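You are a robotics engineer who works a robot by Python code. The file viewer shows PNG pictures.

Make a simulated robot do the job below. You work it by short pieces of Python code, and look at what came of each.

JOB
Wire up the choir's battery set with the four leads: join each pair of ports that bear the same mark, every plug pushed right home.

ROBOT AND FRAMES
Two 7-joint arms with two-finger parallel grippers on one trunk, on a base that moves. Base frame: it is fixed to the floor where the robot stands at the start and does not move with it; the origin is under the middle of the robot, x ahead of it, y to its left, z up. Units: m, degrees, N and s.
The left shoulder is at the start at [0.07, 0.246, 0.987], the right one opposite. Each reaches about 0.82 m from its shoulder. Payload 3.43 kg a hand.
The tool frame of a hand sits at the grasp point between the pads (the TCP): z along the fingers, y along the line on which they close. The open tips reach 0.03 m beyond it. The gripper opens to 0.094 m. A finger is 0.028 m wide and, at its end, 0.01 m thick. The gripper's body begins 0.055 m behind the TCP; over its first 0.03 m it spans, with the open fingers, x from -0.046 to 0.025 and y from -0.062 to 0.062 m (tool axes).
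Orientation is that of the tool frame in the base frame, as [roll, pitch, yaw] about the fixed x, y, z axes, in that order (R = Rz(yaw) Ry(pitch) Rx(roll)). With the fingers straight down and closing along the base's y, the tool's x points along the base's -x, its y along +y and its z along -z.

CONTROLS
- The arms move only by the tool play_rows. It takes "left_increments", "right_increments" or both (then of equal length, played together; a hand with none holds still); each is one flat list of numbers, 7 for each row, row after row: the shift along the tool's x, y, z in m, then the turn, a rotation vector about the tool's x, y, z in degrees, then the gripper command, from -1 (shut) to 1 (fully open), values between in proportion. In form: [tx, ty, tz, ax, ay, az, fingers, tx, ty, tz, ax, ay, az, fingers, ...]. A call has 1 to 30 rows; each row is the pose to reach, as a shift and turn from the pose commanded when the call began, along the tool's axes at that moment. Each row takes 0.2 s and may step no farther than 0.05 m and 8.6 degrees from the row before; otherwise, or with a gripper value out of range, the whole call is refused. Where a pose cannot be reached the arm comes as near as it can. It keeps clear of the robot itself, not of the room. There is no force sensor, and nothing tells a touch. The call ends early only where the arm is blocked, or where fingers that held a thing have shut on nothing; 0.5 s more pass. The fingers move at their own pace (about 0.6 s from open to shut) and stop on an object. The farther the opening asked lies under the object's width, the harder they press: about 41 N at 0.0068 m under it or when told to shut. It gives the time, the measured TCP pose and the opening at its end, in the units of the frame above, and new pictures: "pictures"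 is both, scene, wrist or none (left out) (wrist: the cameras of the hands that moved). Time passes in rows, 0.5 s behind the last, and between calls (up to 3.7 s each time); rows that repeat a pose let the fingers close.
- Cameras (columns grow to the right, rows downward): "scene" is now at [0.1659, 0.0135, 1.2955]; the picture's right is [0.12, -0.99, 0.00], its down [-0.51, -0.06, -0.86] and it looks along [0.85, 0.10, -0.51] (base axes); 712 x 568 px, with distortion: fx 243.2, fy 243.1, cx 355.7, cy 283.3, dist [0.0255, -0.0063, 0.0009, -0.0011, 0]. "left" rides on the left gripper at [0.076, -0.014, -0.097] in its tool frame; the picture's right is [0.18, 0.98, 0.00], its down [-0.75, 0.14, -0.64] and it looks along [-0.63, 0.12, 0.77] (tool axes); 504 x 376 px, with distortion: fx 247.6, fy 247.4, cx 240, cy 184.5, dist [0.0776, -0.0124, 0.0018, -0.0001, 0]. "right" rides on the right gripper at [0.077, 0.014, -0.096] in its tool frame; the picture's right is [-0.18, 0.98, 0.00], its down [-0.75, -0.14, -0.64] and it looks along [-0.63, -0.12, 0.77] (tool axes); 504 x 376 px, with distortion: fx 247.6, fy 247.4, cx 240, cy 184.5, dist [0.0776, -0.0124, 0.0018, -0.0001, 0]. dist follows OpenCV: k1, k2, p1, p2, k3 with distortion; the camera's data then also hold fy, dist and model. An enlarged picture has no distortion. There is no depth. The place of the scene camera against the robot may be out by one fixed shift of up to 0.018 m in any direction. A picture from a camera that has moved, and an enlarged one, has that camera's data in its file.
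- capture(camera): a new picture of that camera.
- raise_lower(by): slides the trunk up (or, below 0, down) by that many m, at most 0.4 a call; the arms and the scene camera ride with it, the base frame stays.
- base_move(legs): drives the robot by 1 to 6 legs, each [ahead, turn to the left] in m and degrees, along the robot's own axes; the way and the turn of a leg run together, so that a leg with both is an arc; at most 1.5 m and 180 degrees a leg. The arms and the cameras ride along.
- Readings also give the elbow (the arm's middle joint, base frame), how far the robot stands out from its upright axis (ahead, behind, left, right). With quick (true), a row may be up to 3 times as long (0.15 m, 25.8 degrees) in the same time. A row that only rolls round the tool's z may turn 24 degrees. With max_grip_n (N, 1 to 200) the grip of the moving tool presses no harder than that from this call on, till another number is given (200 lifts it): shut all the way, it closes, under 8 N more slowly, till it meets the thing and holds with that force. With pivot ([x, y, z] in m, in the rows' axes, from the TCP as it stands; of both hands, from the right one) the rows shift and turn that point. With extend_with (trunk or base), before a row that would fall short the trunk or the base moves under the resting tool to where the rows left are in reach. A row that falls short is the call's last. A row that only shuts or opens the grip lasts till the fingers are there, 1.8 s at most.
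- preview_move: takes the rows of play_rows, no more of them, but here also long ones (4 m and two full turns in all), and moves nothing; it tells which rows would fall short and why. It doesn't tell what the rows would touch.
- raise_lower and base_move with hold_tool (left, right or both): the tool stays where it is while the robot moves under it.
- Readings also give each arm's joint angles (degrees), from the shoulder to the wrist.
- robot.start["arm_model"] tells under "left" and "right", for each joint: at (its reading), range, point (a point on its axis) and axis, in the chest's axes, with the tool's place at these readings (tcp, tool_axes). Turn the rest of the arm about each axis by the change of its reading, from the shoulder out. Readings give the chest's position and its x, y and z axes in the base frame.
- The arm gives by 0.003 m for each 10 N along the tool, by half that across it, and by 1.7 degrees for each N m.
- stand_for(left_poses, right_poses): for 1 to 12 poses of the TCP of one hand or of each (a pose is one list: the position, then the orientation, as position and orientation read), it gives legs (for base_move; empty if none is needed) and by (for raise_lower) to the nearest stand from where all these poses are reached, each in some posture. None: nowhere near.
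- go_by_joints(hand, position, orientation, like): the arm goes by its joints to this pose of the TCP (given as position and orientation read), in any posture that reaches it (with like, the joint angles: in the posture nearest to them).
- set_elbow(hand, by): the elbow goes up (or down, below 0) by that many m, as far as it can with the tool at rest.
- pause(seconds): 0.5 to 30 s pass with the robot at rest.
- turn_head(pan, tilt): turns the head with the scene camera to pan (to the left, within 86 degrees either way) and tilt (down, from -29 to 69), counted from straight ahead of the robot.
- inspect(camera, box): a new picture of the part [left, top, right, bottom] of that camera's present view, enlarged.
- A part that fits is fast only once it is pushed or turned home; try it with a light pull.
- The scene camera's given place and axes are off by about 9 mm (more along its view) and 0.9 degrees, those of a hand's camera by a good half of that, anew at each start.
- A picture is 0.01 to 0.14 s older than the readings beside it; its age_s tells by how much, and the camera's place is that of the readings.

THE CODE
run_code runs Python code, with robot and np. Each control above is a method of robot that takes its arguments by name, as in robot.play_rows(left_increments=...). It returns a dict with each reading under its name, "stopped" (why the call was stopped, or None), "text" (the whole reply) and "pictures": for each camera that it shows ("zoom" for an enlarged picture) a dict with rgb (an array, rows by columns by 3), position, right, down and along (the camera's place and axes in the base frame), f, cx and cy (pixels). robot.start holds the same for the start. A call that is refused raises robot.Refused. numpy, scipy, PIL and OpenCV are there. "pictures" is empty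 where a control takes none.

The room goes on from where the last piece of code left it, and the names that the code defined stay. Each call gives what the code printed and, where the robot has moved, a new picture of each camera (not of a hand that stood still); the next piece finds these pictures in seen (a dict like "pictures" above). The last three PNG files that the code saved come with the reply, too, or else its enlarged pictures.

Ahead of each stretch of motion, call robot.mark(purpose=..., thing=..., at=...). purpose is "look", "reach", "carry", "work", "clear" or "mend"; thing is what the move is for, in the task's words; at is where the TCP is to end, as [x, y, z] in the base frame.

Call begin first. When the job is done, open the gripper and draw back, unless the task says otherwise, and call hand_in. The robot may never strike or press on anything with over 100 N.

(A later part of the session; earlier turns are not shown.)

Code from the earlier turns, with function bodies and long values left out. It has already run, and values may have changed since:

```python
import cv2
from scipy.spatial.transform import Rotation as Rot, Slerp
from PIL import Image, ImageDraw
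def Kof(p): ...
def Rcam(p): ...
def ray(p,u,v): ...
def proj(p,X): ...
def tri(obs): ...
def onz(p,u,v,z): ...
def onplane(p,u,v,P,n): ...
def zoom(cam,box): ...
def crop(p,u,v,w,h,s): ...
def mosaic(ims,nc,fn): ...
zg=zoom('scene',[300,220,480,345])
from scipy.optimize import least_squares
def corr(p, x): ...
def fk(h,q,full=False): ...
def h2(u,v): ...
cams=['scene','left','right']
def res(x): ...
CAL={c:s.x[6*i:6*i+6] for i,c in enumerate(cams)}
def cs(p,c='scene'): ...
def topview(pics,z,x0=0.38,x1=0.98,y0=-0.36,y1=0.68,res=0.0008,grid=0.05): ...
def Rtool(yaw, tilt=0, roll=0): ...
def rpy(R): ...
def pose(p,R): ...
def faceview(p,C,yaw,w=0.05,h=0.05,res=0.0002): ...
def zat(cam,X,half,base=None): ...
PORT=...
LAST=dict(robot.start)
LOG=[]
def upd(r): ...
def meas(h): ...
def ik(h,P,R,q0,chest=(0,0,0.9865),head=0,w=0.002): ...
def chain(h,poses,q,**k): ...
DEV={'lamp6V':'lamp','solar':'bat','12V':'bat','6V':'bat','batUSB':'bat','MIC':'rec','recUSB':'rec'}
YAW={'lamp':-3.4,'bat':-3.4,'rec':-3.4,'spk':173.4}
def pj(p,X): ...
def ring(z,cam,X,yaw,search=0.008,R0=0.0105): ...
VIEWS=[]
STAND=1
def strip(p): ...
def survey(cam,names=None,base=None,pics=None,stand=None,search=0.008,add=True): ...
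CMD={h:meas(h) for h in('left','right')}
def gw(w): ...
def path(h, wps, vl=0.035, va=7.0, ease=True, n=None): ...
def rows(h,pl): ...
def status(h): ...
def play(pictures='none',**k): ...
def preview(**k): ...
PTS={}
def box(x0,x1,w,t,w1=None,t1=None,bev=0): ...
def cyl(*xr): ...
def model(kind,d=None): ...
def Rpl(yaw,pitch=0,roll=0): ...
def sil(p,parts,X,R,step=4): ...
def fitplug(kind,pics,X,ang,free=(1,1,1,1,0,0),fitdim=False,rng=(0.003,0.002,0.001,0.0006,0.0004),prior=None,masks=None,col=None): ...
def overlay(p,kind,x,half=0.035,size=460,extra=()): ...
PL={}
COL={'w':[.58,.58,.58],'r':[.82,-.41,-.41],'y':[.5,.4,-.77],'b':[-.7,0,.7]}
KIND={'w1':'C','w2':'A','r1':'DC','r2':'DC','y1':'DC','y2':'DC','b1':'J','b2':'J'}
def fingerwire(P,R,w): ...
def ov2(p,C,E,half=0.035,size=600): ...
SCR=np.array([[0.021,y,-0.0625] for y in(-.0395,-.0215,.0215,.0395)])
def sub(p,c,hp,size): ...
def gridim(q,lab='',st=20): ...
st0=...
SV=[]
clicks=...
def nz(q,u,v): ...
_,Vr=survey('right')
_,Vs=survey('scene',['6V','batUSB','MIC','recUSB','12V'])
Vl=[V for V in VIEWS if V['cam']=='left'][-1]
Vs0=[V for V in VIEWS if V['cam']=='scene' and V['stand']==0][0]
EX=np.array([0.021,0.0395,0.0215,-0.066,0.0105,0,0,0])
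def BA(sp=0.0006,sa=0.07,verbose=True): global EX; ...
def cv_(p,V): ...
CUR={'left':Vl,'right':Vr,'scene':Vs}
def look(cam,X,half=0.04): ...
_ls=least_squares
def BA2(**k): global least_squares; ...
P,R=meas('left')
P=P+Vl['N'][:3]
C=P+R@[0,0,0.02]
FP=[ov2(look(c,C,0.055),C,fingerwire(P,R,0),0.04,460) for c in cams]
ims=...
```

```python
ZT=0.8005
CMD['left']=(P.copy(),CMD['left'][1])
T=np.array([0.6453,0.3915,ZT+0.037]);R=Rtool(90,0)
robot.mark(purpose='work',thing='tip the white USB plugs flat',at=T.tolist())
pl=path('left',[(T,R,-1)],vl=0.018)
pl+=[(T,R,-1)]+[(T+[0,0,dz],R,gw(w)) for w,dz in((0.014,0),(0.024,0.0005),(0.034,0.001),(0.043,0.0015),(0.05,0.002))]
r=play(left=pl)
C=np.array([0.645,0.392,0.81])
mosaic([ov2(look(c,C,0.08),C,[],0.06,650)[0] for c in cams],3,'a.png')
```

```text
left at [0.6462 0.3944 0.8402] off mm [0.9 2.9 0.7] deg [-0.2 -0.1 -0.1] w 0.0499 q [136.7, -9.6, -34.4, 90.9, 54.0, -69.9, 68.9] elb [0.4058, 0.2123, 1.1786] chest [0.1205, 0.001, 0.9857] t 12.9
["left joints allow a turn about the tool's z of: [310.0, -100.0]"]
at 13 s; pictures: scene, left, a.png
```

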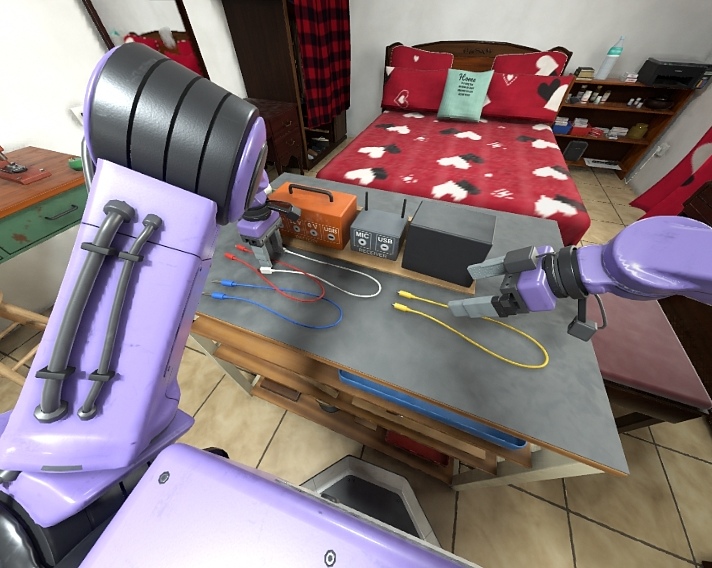

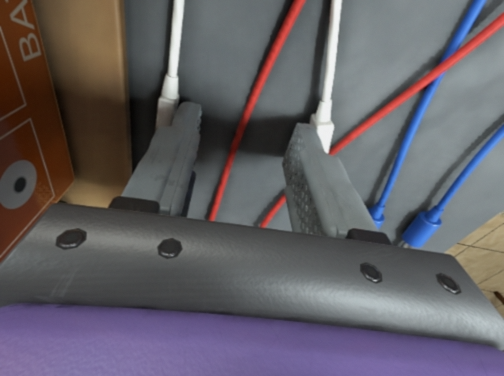

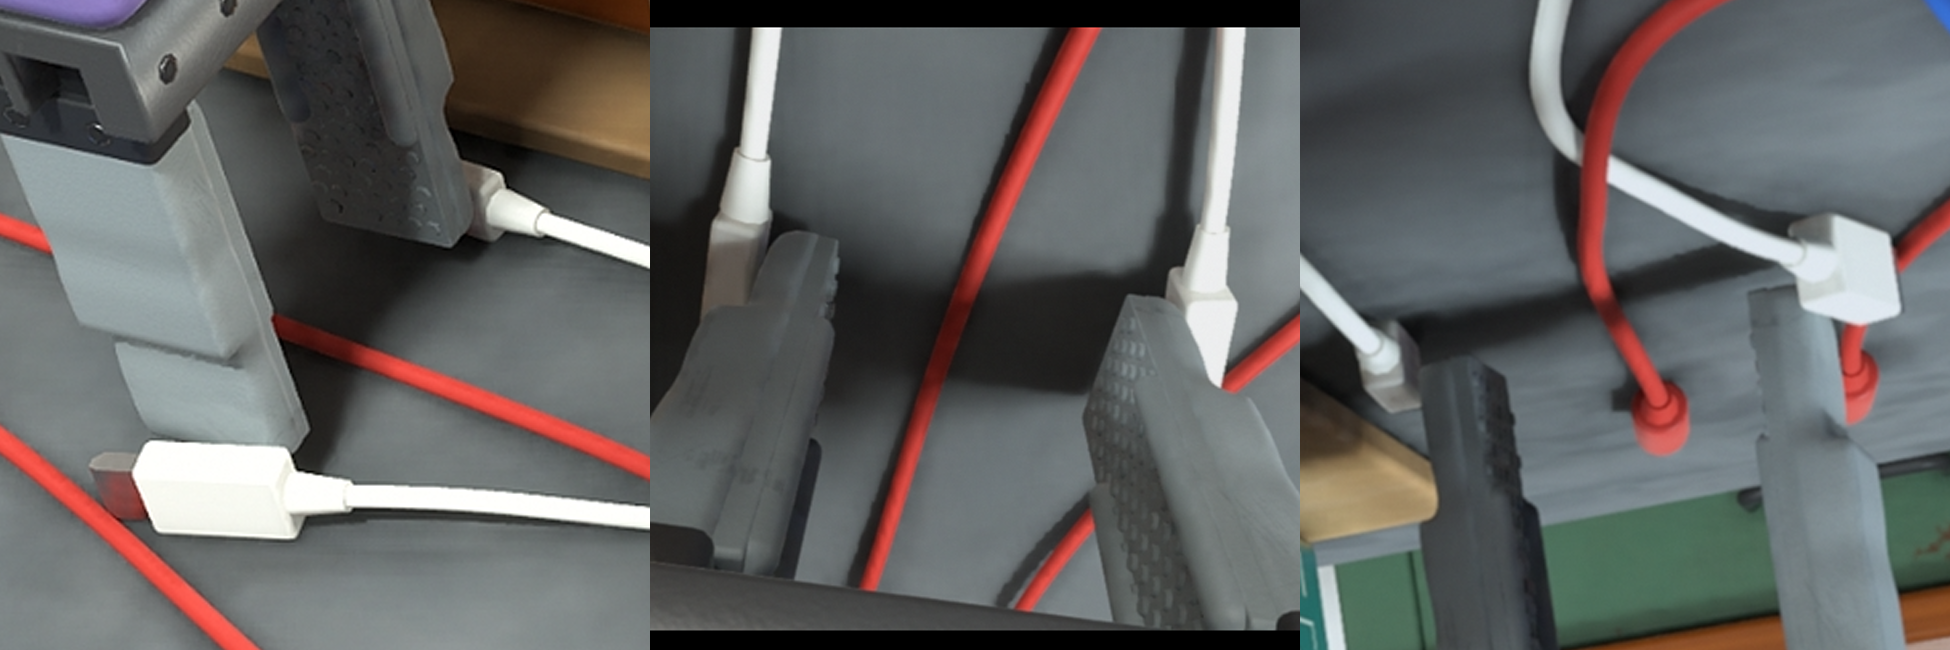

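```python
def anchor(cam,names=None,show=None,search=0.004):
    # new view of this camera, its pose noise fitted on the known port rings
    import io,contextlib
    with contextlib.redirect_stdout(io.StringIO()): ims,V=survey(cam,names,search=search,add=False)
    if show is not None: show+=ims
    def f(N):
        V['N']=N;p=cv_(V['pose'],V);o=p['position'];R=Rcam(p);r=[N[:3]/0.0007,N[3:]/np.radians(0.07)];ci=cams.index(cam)
        for k,ob in V['obs'].items():
            X=np.array(PORT[k]);c=(X-o)@R;r.append((c[:2]/c[2]-ob['c'])/(np.hypot(0.0002,0.0001/c[2])*(1 if ob['n']>60 else 2.5)))
        return np.concatenate(r)
    s=_ls(f,np.zeros(6),x_scale=0.001);V['N']=s.x;CUR[cam]=V
    print('anchor',cam,{k:o['n'] for k,o in V['obs'].items()},np.round(s.x[:3]*1000,1),np.round(np.degrees(s.x[3:]),2),'cost',round(s.cost,1));return V
def true(h):
    P,R=meas(h);V=CUR[h];N=V['N'];RN=Rot.from_rotvec(N[3:]).as_matrix();c0=V['pose']['position'];return RN@(P-c0)+c0+N[:3],RN@R
anchor('left',['solar','12V']);anchor('right');anchor('scene',['6V','batUSB','MIC','recUSB']);print(true('left')[0])
ims=[]
for nm,X,yaw in(('w1',[0.6835,0.406,0.807],80),('w2',[0.603,0.403,0.8085],104)):
    X=np.array(X);pics=[look(c,X,0.05) for c in cams];x=fitplug(KIND[nm],pics,X,[yaw,0,90],free=(1,1,1,1,0,1),rng=(.003,.002,.001,.0006,.0004),col=COL['w']);PL[nm]=x
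    ims+=[overlay(p,KIND[nm],x) for p in pics]
mosaic(ims,3,'a.png')
def top(z=0.803,fn='top.png',**k):
    b=robot.capture(camera='scene')['pictures']['scene']
    topview([cs(b)]+[look('scene',np.array([0.6,y,0.8]),0.2) for y in(-0.1,0.1,0.5,0.3)],z,**{**dict(x0=0.4,x1=0.8,y0=-0.3,y1=0.62,res=0.0006),**k}).save(fn)
top()
```

```text
anchor left {'solar': 72} [ 0.1 -0.5 -0.4] [-0.01  0.   -0.01] cost 0.4
anchor right {'lamp6V': 52, 'solar': 54, '12V': 67, '6V': 69, 'batUSB': 72, 'recUSB': 72, 'MIC': 72} [-0.2  0.  -0.3] [-0.06  0.01  0.05] cost 1.0
anchor scene {'6V': 72, 'batUSB': 72, 'MIC': 72, 'recUSB': 72} [ 0.4  0.1 -0.1] [-0.01 -0.02 -0.  ] cost 0.4
[0.6463 0.3939 0.8398]
C X [0.6854 0.408  0.8072] ang [76.3  0.  89.5] dim [26.  12.4  7.5  6.6] sd [0.18 0.14 0.29 0.38 0.   0.56] n [20, 36, 8] rms 0.68
A X [0.6005 0.4014 0.8083] ang [103.7   0.   89.4] dim [26.  16.   8.5  8.7] sd [0.04 0.05 0.03 0.15 0.   0.25] n [126, 49, 78] rms 0.57
at 13 s; pictures: a.png, top.png
```

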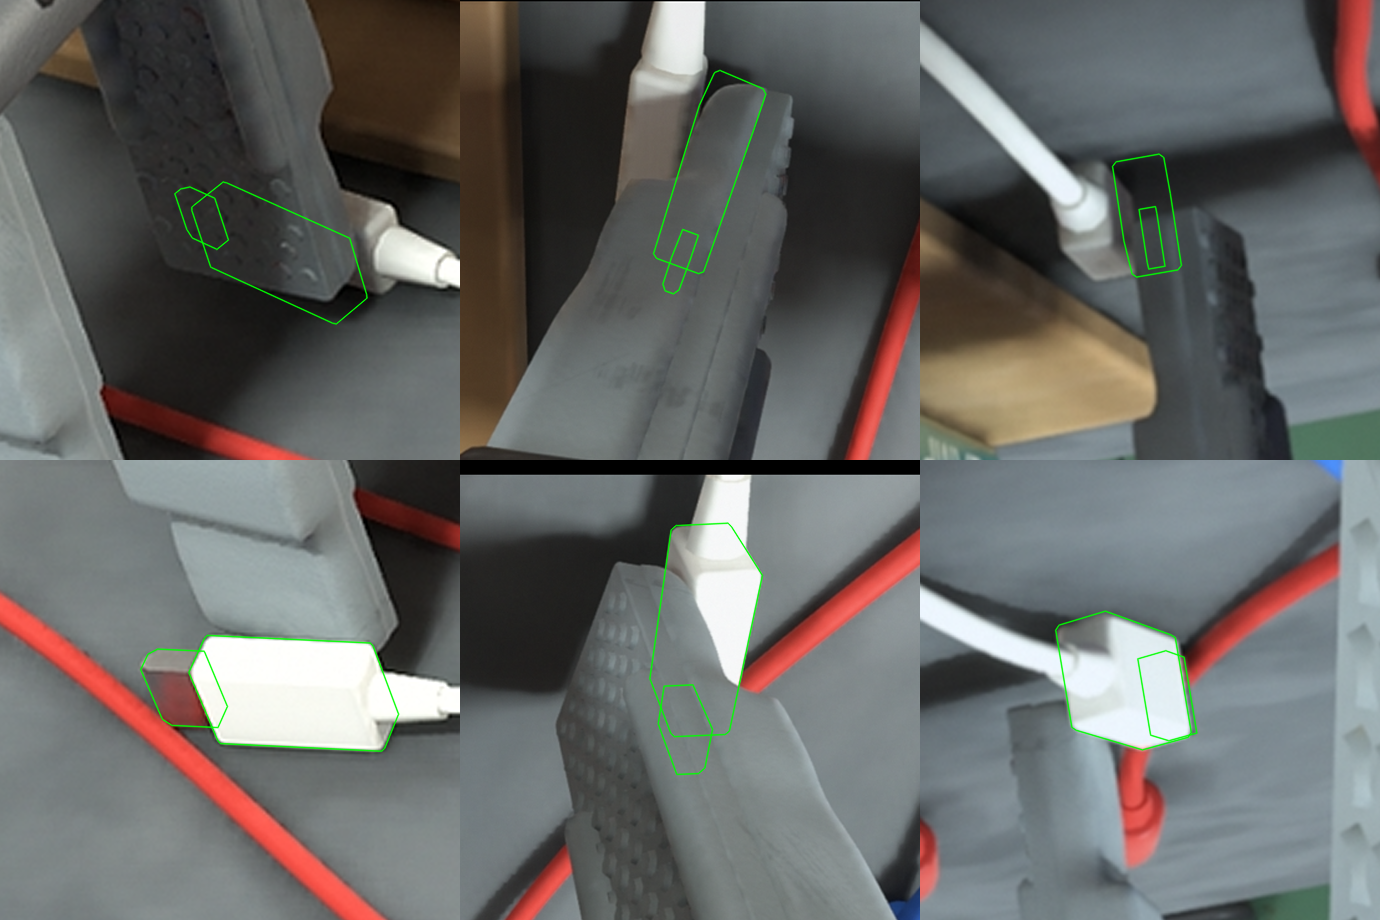

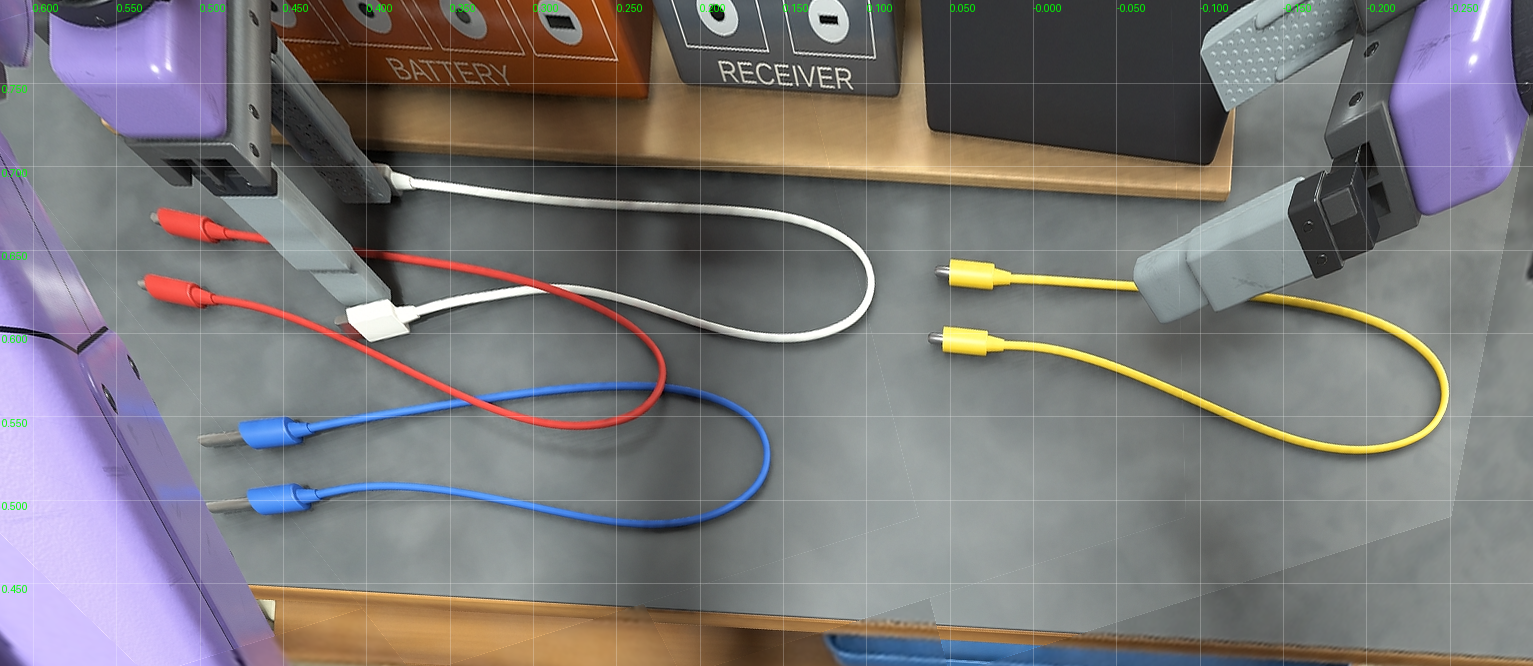

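```python
def fboxes(w):
    B=[(np.array([-.046,-.049,-.12]),np.array([.0255,.049,-.0545]))]
    for s in(-1,1):
        for z0,z1,hx,t in((0.012,0.0303,0.0135,0.0103),(-.055,0.0135,0.015,0.0135)):
            ys=sorted([s*(w/2-0.0002),s*(w/2+t)]);B.append((np.array([-hx,ys[0],z0]),np.array([hx,ys[1],z1])))
    return B
OCC=[]
def hidden(o,X):
    for P,R,w in OCC:
        a=R.T@(o-P);b=R.T@(X-P);d=b-a;d[abs(d)<1e-9]=1e-9
        for lo,hi in fboxes(w):
            t0=(lo-a)/d;t1=(hi-a)/d;tn=np.minimum(t0,t1).max();tf=np.maximum(t0,t1).min()
            if tn<tf and tn<1 and tf>0: return True
    return False
_sil=sil
def sil(p,parts,X,R,step=4):
    out,hs=_sil(p,parts,X,R,step)
    cone=cv2.convexHull(pj(p,cyl((-0.026,.0037),(-0.037,.0027))@R.T+X).astype(np.float32))
    return [s for s in out if not hidden(p['position'],R@(parts[s[0]][s[1]]*(1-s[3])+parts[s[0]][s[2]]*s[3])+X) and cv2.pointPolygonTest(cone,(float(s[5][0]),float(s[5][1])),False)<0],hs
def setocc(h='left'):
    OCC[:]=[(*true(h),LAST[h+'_width'])]
setocc();ims=[]
for nm,X,yaw in(('w1',[0.6935,0.406,0.807],80),('w2',[0.6005,0.4014,0.8085],104)):
    X=np.array(X);pics=[look(c,X,0.05) for c in cams];x=fitplug(KIND[nm],pics,X,[yaw,0,90],free=(1,1,1,1,0,1),rng=(.003,.002,.001,.0006,.0004),col=COL['w']);PL[nm]=x
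    ims+=[overlay(p,KIND[nm],x) for p in pics]
P,R=true('left');C=P+R@[0.01,-0.03,0.027];ims.append(ov2(look('left',C,0.02),C,fingerwire(P,R,LAST['left_width']),0.012,460)[0])
C=P+R@[0.01,0.03,0.027];ims.append(ov2(look('left',C,0.02),C,fingerwire(P,R,LAST['left_width']),0.012,460)[0])
ims.append(ov2(look('right',C,0.02),C,fingerwire(P,R,LAST['left_width']),0.02,460)[0])
mosaic(ims,3,'a.png')
```

```text
C X [0.6911 0.4057 0.8069] ang [82.9  0.  92.4] dim [26.  12.4  7.5  6.6] sd [0.07 0.1  0.07 0.21 0.   0.32] n [25, 41, 36] rms 0.37
A X [0.6005 0.4014 0.8083] ang [103.7   0.   89.5] dim [26.  16.   8.5  8.7] sd [0.04 0.05 0.04 0.16 0.   0.26] n [124, 32, 75] rms 0.61
at 13 s; pictures: a.png
```

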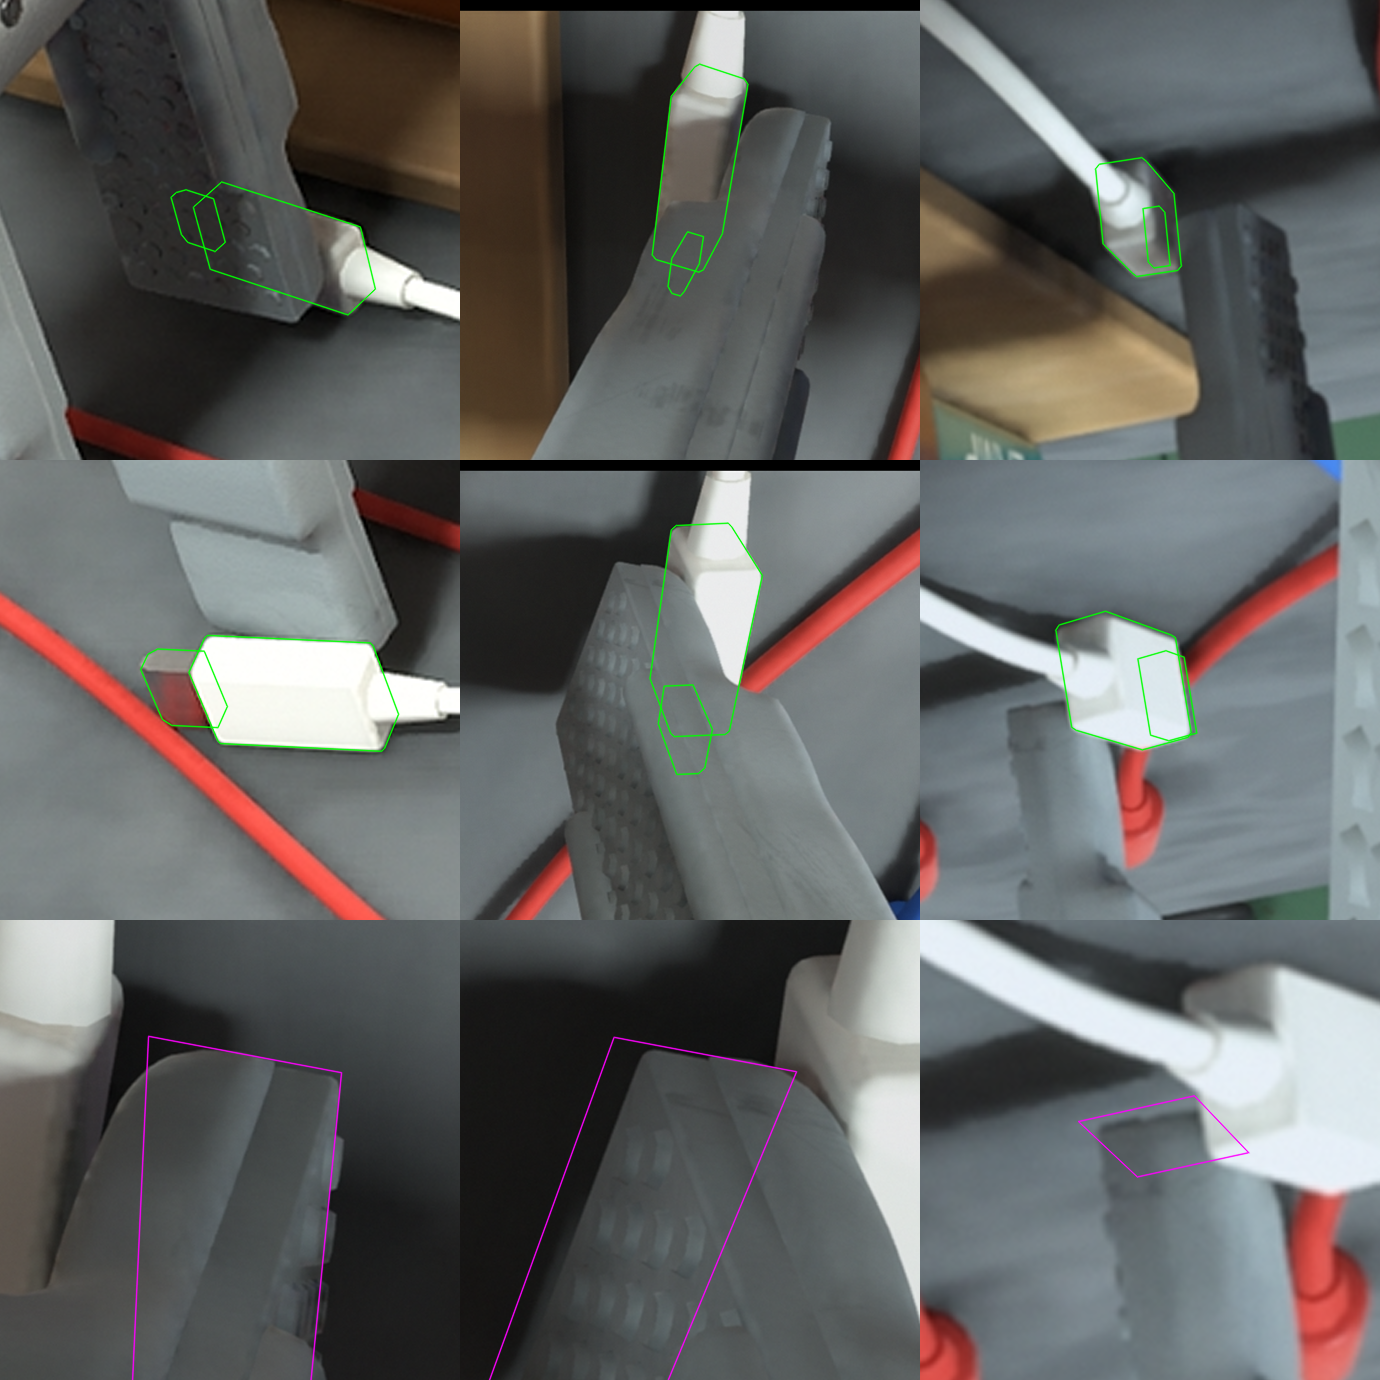

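```python
def tipP(T,R): return np.array(T,float)-R@[0,0,0.03]
def rebase(h): CMD[h]=(true(h)[0].copy(),CMD[h][1])
rebase('left')
R=Rtool(90,0,2.4);T=np.array([0.6463,0.399,0.8147])
robot.mark(purpose='mend',thing='tip the white USB plugs flat',at=tipP(T,R).tolist())
pl=[(tipP(T+[0,-0.003,0.001],R),R,gw(0.05)),(tipP(T+[0,0,0.003],R),R,gw(0.05)),(tipP(T+[0,0,0.003],R),R,gw(0.05)),(tipP(T+[0,0,0.002],R),R,gw(0.0644))]
r=play(left=pl)
def anchors(l=None,s=('6V','batUSB','MIC','recUSB','12V')):
    anchor('left',l);anchor('right');anchor('scene',list(s));setocc('left');P,R=true('left');print('true',P,'tip',P+R@[0,0,.03],'off',np.round((P-CMD['left'][0])*1000,1))
anchors(['solar','12V'])
ims=[];P,R=true('left')
for nm in('w1','w2'):
    X=PL[nm][:3];pics=[look(c,X,0.05) for c in cams];x=fitplug(KIND[nm],pics,X,PL[nm][3:6],free=(1,1,1,1,0,1),rng=(.002,.001,.0006,.0004),col=COL['w']);PL[nm]=x
    ims+=[overlay(p,KIND[nm],x,extra=fingerwire(P,R,LAST['left_width'])) for p in pics]
mosaic(ims,3,'a.png')
```

```text
left at [0.6455 0.3976 0.8466] off mm [-2.1 -1.4 -0.1] deg [ 0.  -0.2  0. ] w 0.064 q [136.0, -8.9, -35.1, 88.1, 53.0, -74.1, 71.9] elb [0.4075, 0.2191, 1.1772] chest [0.1204, 0.0009, 0.9857] t 14.1
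["left joints allow a turn about the tool's z of: [310.0, -100.0]"]
anchor left {'solar': 72} [0.2 0.1 0.2] [ 0.01 -0.01 -0.  ] cost 0.1
anchor right {'lamp6V': 56, 'solar': 45, '12V': 69, '6V': 72, 'batUSB': 70, 'recUSB': 72, 'MIC': 72} [-0.3 -0.  -0.4] [-0.05  0.02  0.05] cost 1.0
anchor scene {'6V': 72, 'batUSB': 72, 'MIC': 72, 'recUSB': 72, '12V': 72} [ 0.4  0.1 -0.1] [-0.01 -0.02 -0.  ] cost 0.4
true [0.6457 0.3977 0.8469] tip [0.6446 0.3977 0.8169] off [-1.9 -1.3  0.2]
C X [0.6912 0.4059 0.8065] ang [83.2  0.  92.6] dim [26.  12.4  7.5  6.6] sd [0.08 0.11 0.08 0.22 0.   0.33] n [47, 31, 33] rms 0.47
A X [0.6008 0.4018 0.808 ] ang [103.3   0.   89.5] dim [26.  16.   8.5  8.7] sd [0.05 0.05 0.04 0.17 0.   0.24] n [100, 52, 69] rms 0.71
at 14 s; pictures: scene, left, a.png
```

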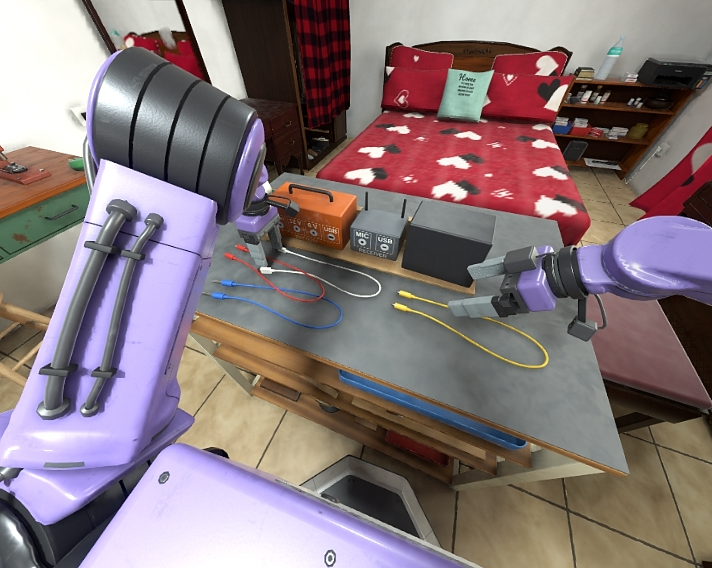

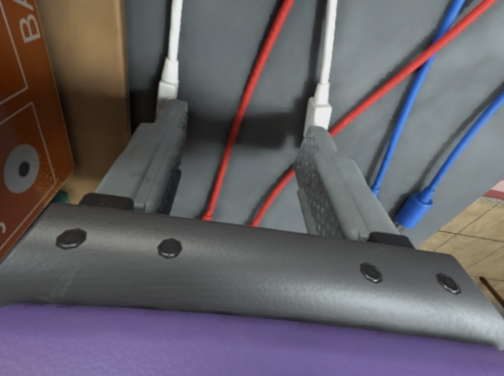

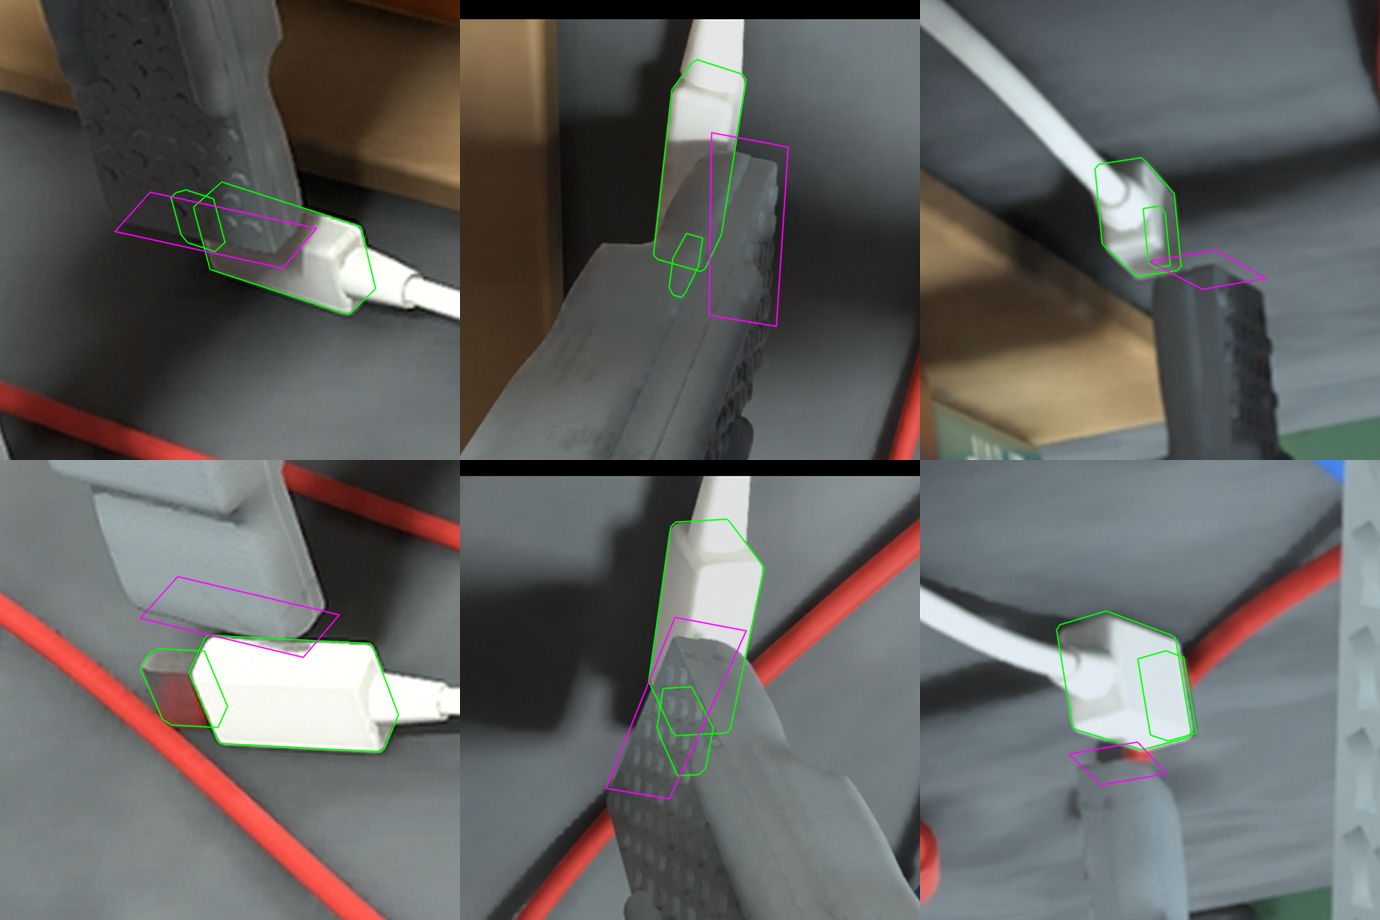

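```python
def fkw(h,L=None):
    L=L or LAST;P,R=fk(h,L[h+'_joint angles']);return P,R
HIST=[]
rebase('left')
R=Rtool(90,0,2.5);T=np.array([0.6463,0.398,0.8144])
robot.mark(purpose='work',thing='tip the white USB plugs flat',at=tipP(T,R).tolist())
pl=[(tipP(T+[0,0,dz],R),R,gw(w)) for w,dz in((0.0672,0.002),(0.0672,-0.001),(0.0672,-0.002),(0.061,-0.0018),(0.055,-0.0019),(0.049,-0.0025),(0.043,-0.0036),(0.038,-0.0047))]
r=play(left=pl)
anchors(['solar','12V'])
C=np.array([0.645,0.392,0.81])
mosaic([ov2(look(c,C,0.08),C,[],0.06,650)[0] for c in cams],3,'a.png')
for L in LOG[-4:]: print(fkw('left',L)[0]+[0.12,0,0.9857],L['left_position'])
```

```text
left at [0.6472 0.4007 0.8429] off mm [-0.4  2.7  3.2] deg [-0.1 -0.2 -0.2] w 0.0375 q [135.1, -8.2, -34.8, 87.3, 52.9, -73.8, 71.6] elb [0.4132, 0.2224, 1.1686] chest [0.1175, -0.0009, 0.9861] t 16.8
["left joints allow a turn about the tool's z of: [310.0, -100.0]"]
anchor left {'solar': 64} [0.5 0.2 0.7] [ 0.01 -0.02 -0.  ] cost 0.9
anchor right {'lamp6V': 57, 'solar': 39, '12V': 65, '6V': 70, 'batUSB': 72, 'recUSB': 72, 'MIC': 72} [-0.5  0.2  0.1] [ 0.01 -0.    0.08] cost 1.9
anchor scene {'6V': 72, 'batUSB': 72, 'MIC': 72, 'recUSB': 72, '12V': 72} [-0.3 -0.2  0.5] [ 0.02 -0.02  0.01] cost 0.8
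true [0.6478 0.4009 0.8436] tip [0.6466 0.4009 0.8136] off [0.2 2.9 3.9]
[0.6471 0.3933 0.8739] [0.6468, 0.3906, 0.8733]
[0.645  0.3963 0.8398] [0.6462, 0.3944, 0.8402]
[0.6453 0.4017 0.8477] [0.6455, 0.3976, 0.8466]
[0.6479 0.4025 0.8417] [0.6472, 0.4007, 0.8429]
at 17 s; pictures: scene, left, a.png
```

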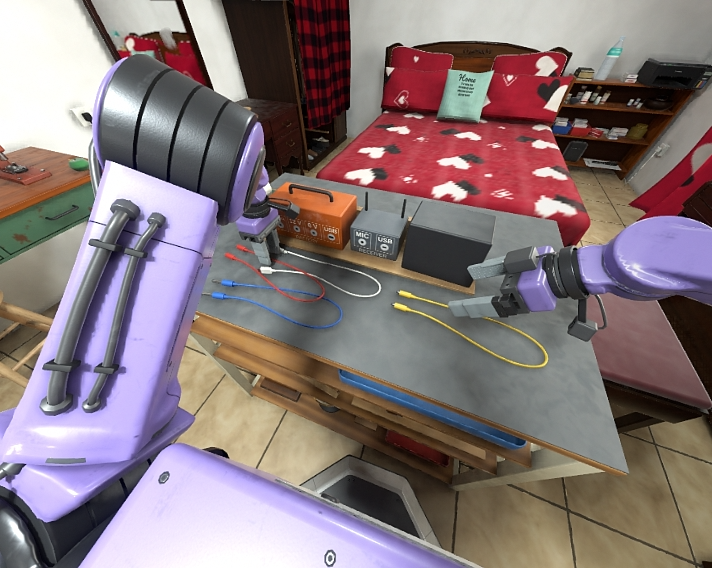

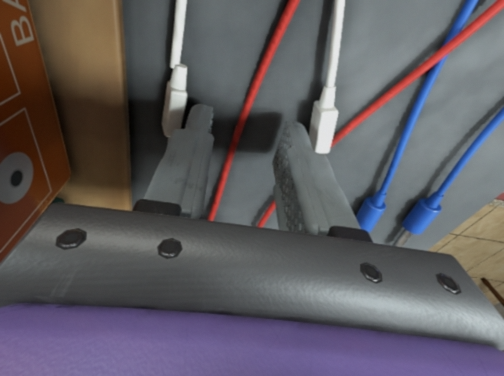

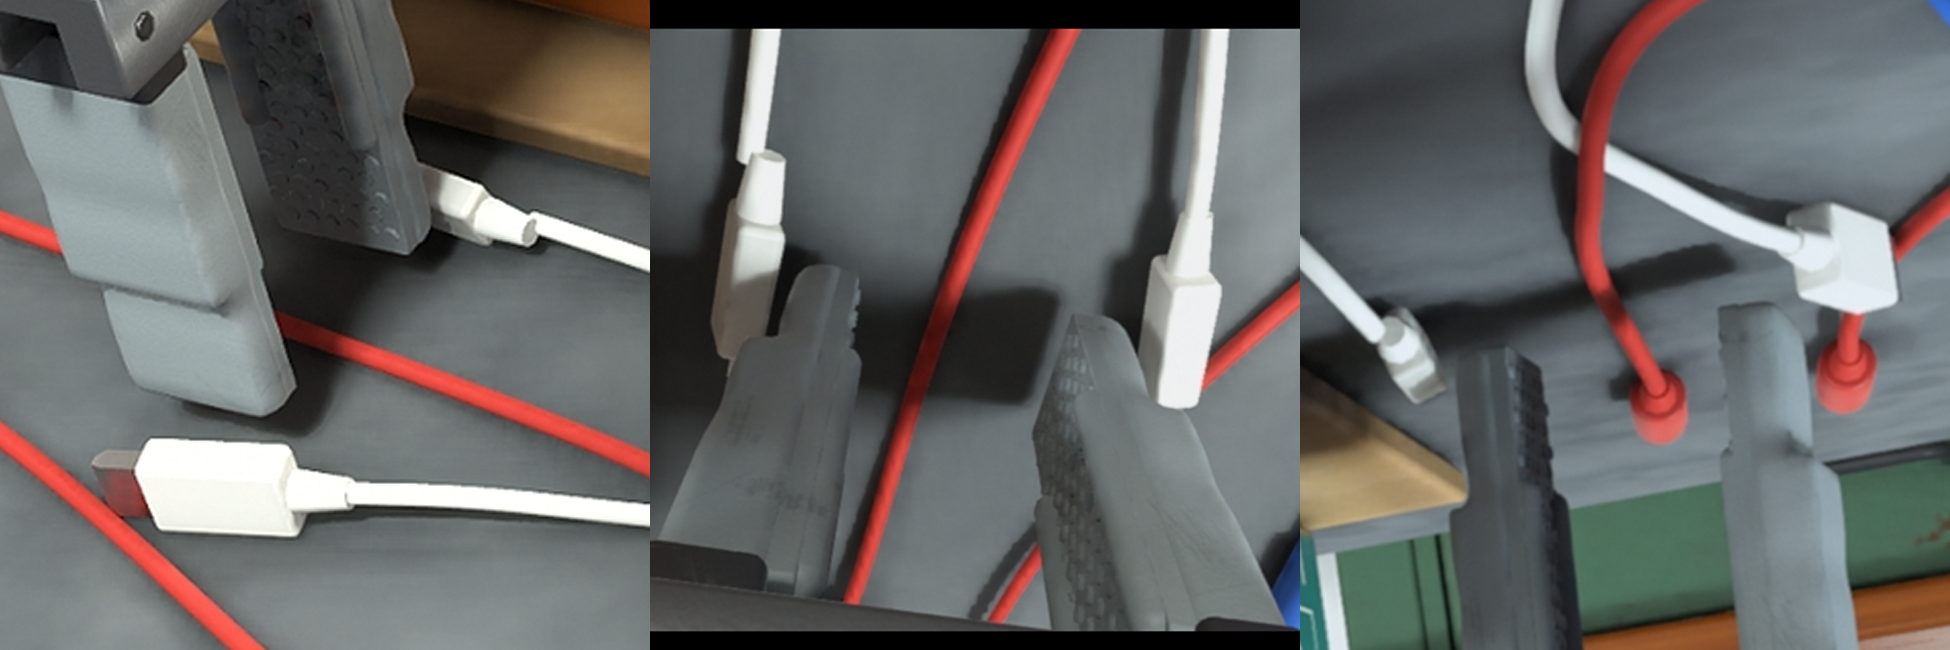

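```python
r=robot.capture(camera='left');print(r.keys(),r['text'],strip(r['pictures']['left']),CUR['left']['pose'])
C=np.array([0.645,0.392,0.81])
mosaic([ov2(look(c,C,0.08),C,[],0.06,650)[0] for c in cams],3,'a.png')
```

```text
dict_keys(['stopped', 'text', 'taken', 'pictures']) taken {'position': array([0.6673, 0.3233, 0.9339]), 'right': array([-0.9825, -0.1811,  0.0438]), 'down': array([-0.1103,  0.755 ,  0.6464]), 'along': array([-0.1501,  0.6302, -0.7617]), 'f': 247.6, 'cx': 240.0, 'cy': 184.5, 'fy': 247.4, 'dist': array([ 0.0776, -0.0124,  0.0018, -0.0001,  0.    ]), 'model': 'radial', 'age_s': 0.101} {'position': array([0.6643, 0.3226, 0.9374]), 'right': array([-0.9829, -0.18  ,  0.0389]), 'down': array([-0.1126,  0.755 ,  0.646 ]), 'along': array([-0.1457,  0.6305, -0.7624]), 'f': 247.6, 'cx': 240.0, 'cy': 184.5, 'fy': 247.4, 'dist': array([ 0.0776, -0.0124,  0.0018, -0.0001,  0.    ]), 'model': 'radial', 'age_s': 0.087}
at 17 s; pictures: a.png
```

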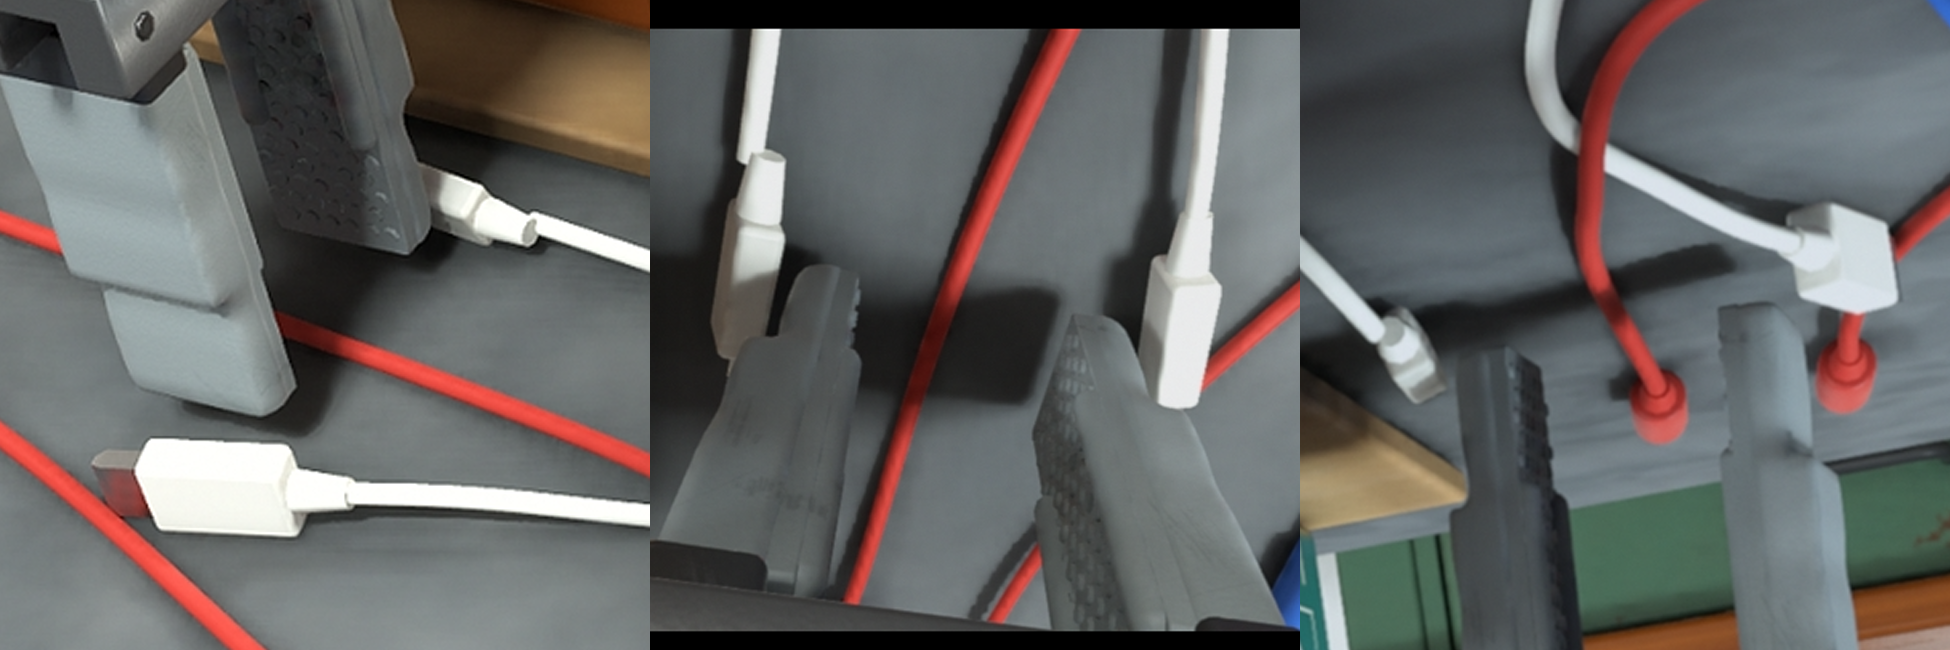

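```python
r=upd(robot.pause(seconds=0.5));status('left')
anchors(['solar','12V'])
mosaic([ov2(look(c,C,0.08),C,[],0.06,650)[0] for c in cams],3,'b.png')
```

```text
left at [0.6489 0.3996 0.8387] off mm [ 1.3  1.6 -1. ] deg [-0.1  0.  -0.3] w 0.038 q [134.8, -8.2, -34.8, 87.2, 52.9, -73.6, 71.7] elb [0.4116, 0.2207, 1.1721] chest [0.119, -0.001, 0.9864] t 17.5
anchor left {'solar': 67} [-0.1  0.1  0. ] [0. 0. 0.] cost 0.0
anchor right {'lamp6V': 54, 'solar': 48, '12V': 70, '6V': 68, 'batUSB': 71, 'recUSB': 72, 'MIC': 72} [ 0.  -0.4  0. ] [ 0.05 -0.    0.02] cost 0.7
anchor scene {'6V': 72, 'batUSB': 72, 'MIC': 72, 'recUSB': 72, '12V': 72} [0.3 0.1 0. ] [-0.   -0.02 -0.01] cost 0.3
true [0.6488 0.3998 0.8387] tip [0.6475 0.3997 0.8088] off [ 1.2  1.8 -0.9]
at 18 s; pictures: scene, b.png
```

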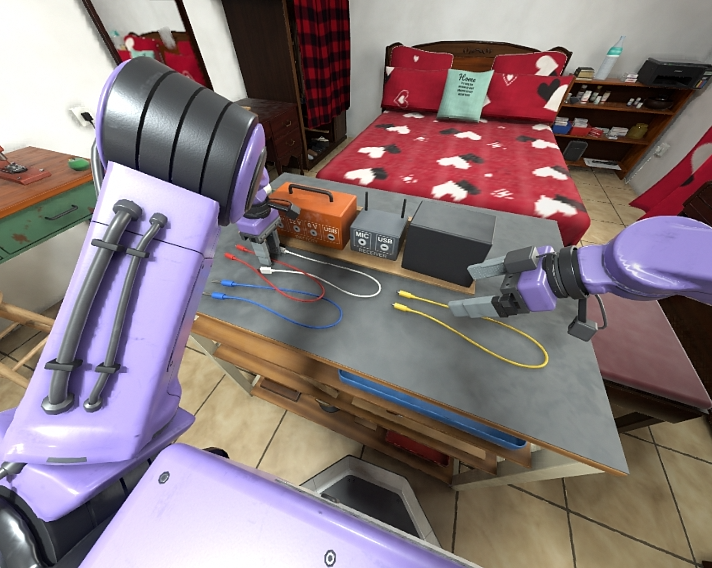

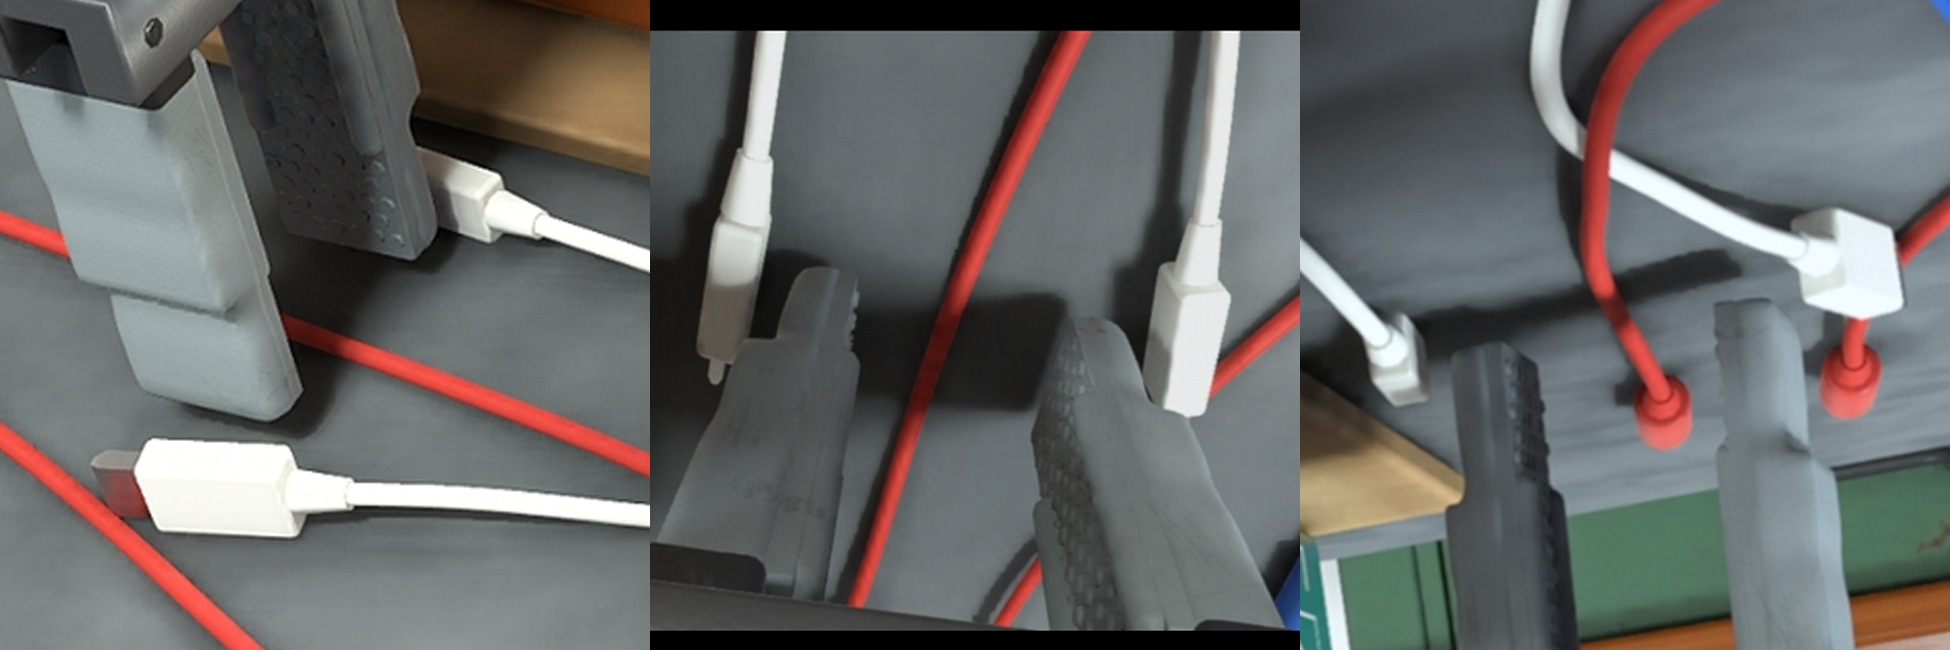

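```python
def boxwire(P,R,lo,hi):
    c=np.array([[x,y,z] for x in(lo[0],hi[0]) for y in(lo[1],hi[1]) for z in(lo[2],hi[2])])@R.T+P
    return [c[[0,1,3,2]],c[[4,5,7,6]],c[[0,1,5,4]],c[[2,3,7,6]]]
def circ(Cc,n,r):
    n=n/np.linalg.norm(n);a=np.cross(n,[0.1,0.2,1]);a/=np.linalg.norm(a);b=np.cross(n,a);t=np.linspace(0,2*np.pi,48)[:,None];return Cc+r*(np.cos(t)*a+np.sin(t)*b)
ims=[]
for h,c in(('right','scene'),('left','right'),('left','scene')):
    P,R=true(h);Cc=P+R@[0,0,-0.11];p=look(c,Cc,0.2);W=P+R@[0,0,-0.19]
    ims.append(ov2(p,Cc,boxwire(P,R,(-.046,-.047,-.085),(.025,.047,-.055))+[circ(W,W-p['position'],0.05)],0.16,660)[0])
mosaic(ims,3,'a.png')
p=look('right',true('left')[0]+[0,0,0.07],0.075);P,R=true('left');I,q=ov2(p,P+R@[0,0,-.075],boxwire(P,R,(-.025,-.047,-.105),(.025,.047,-.055)),0.06,900);I.save('b.png')
```

```text
at 18 s; pictures: a.png, b.png
```

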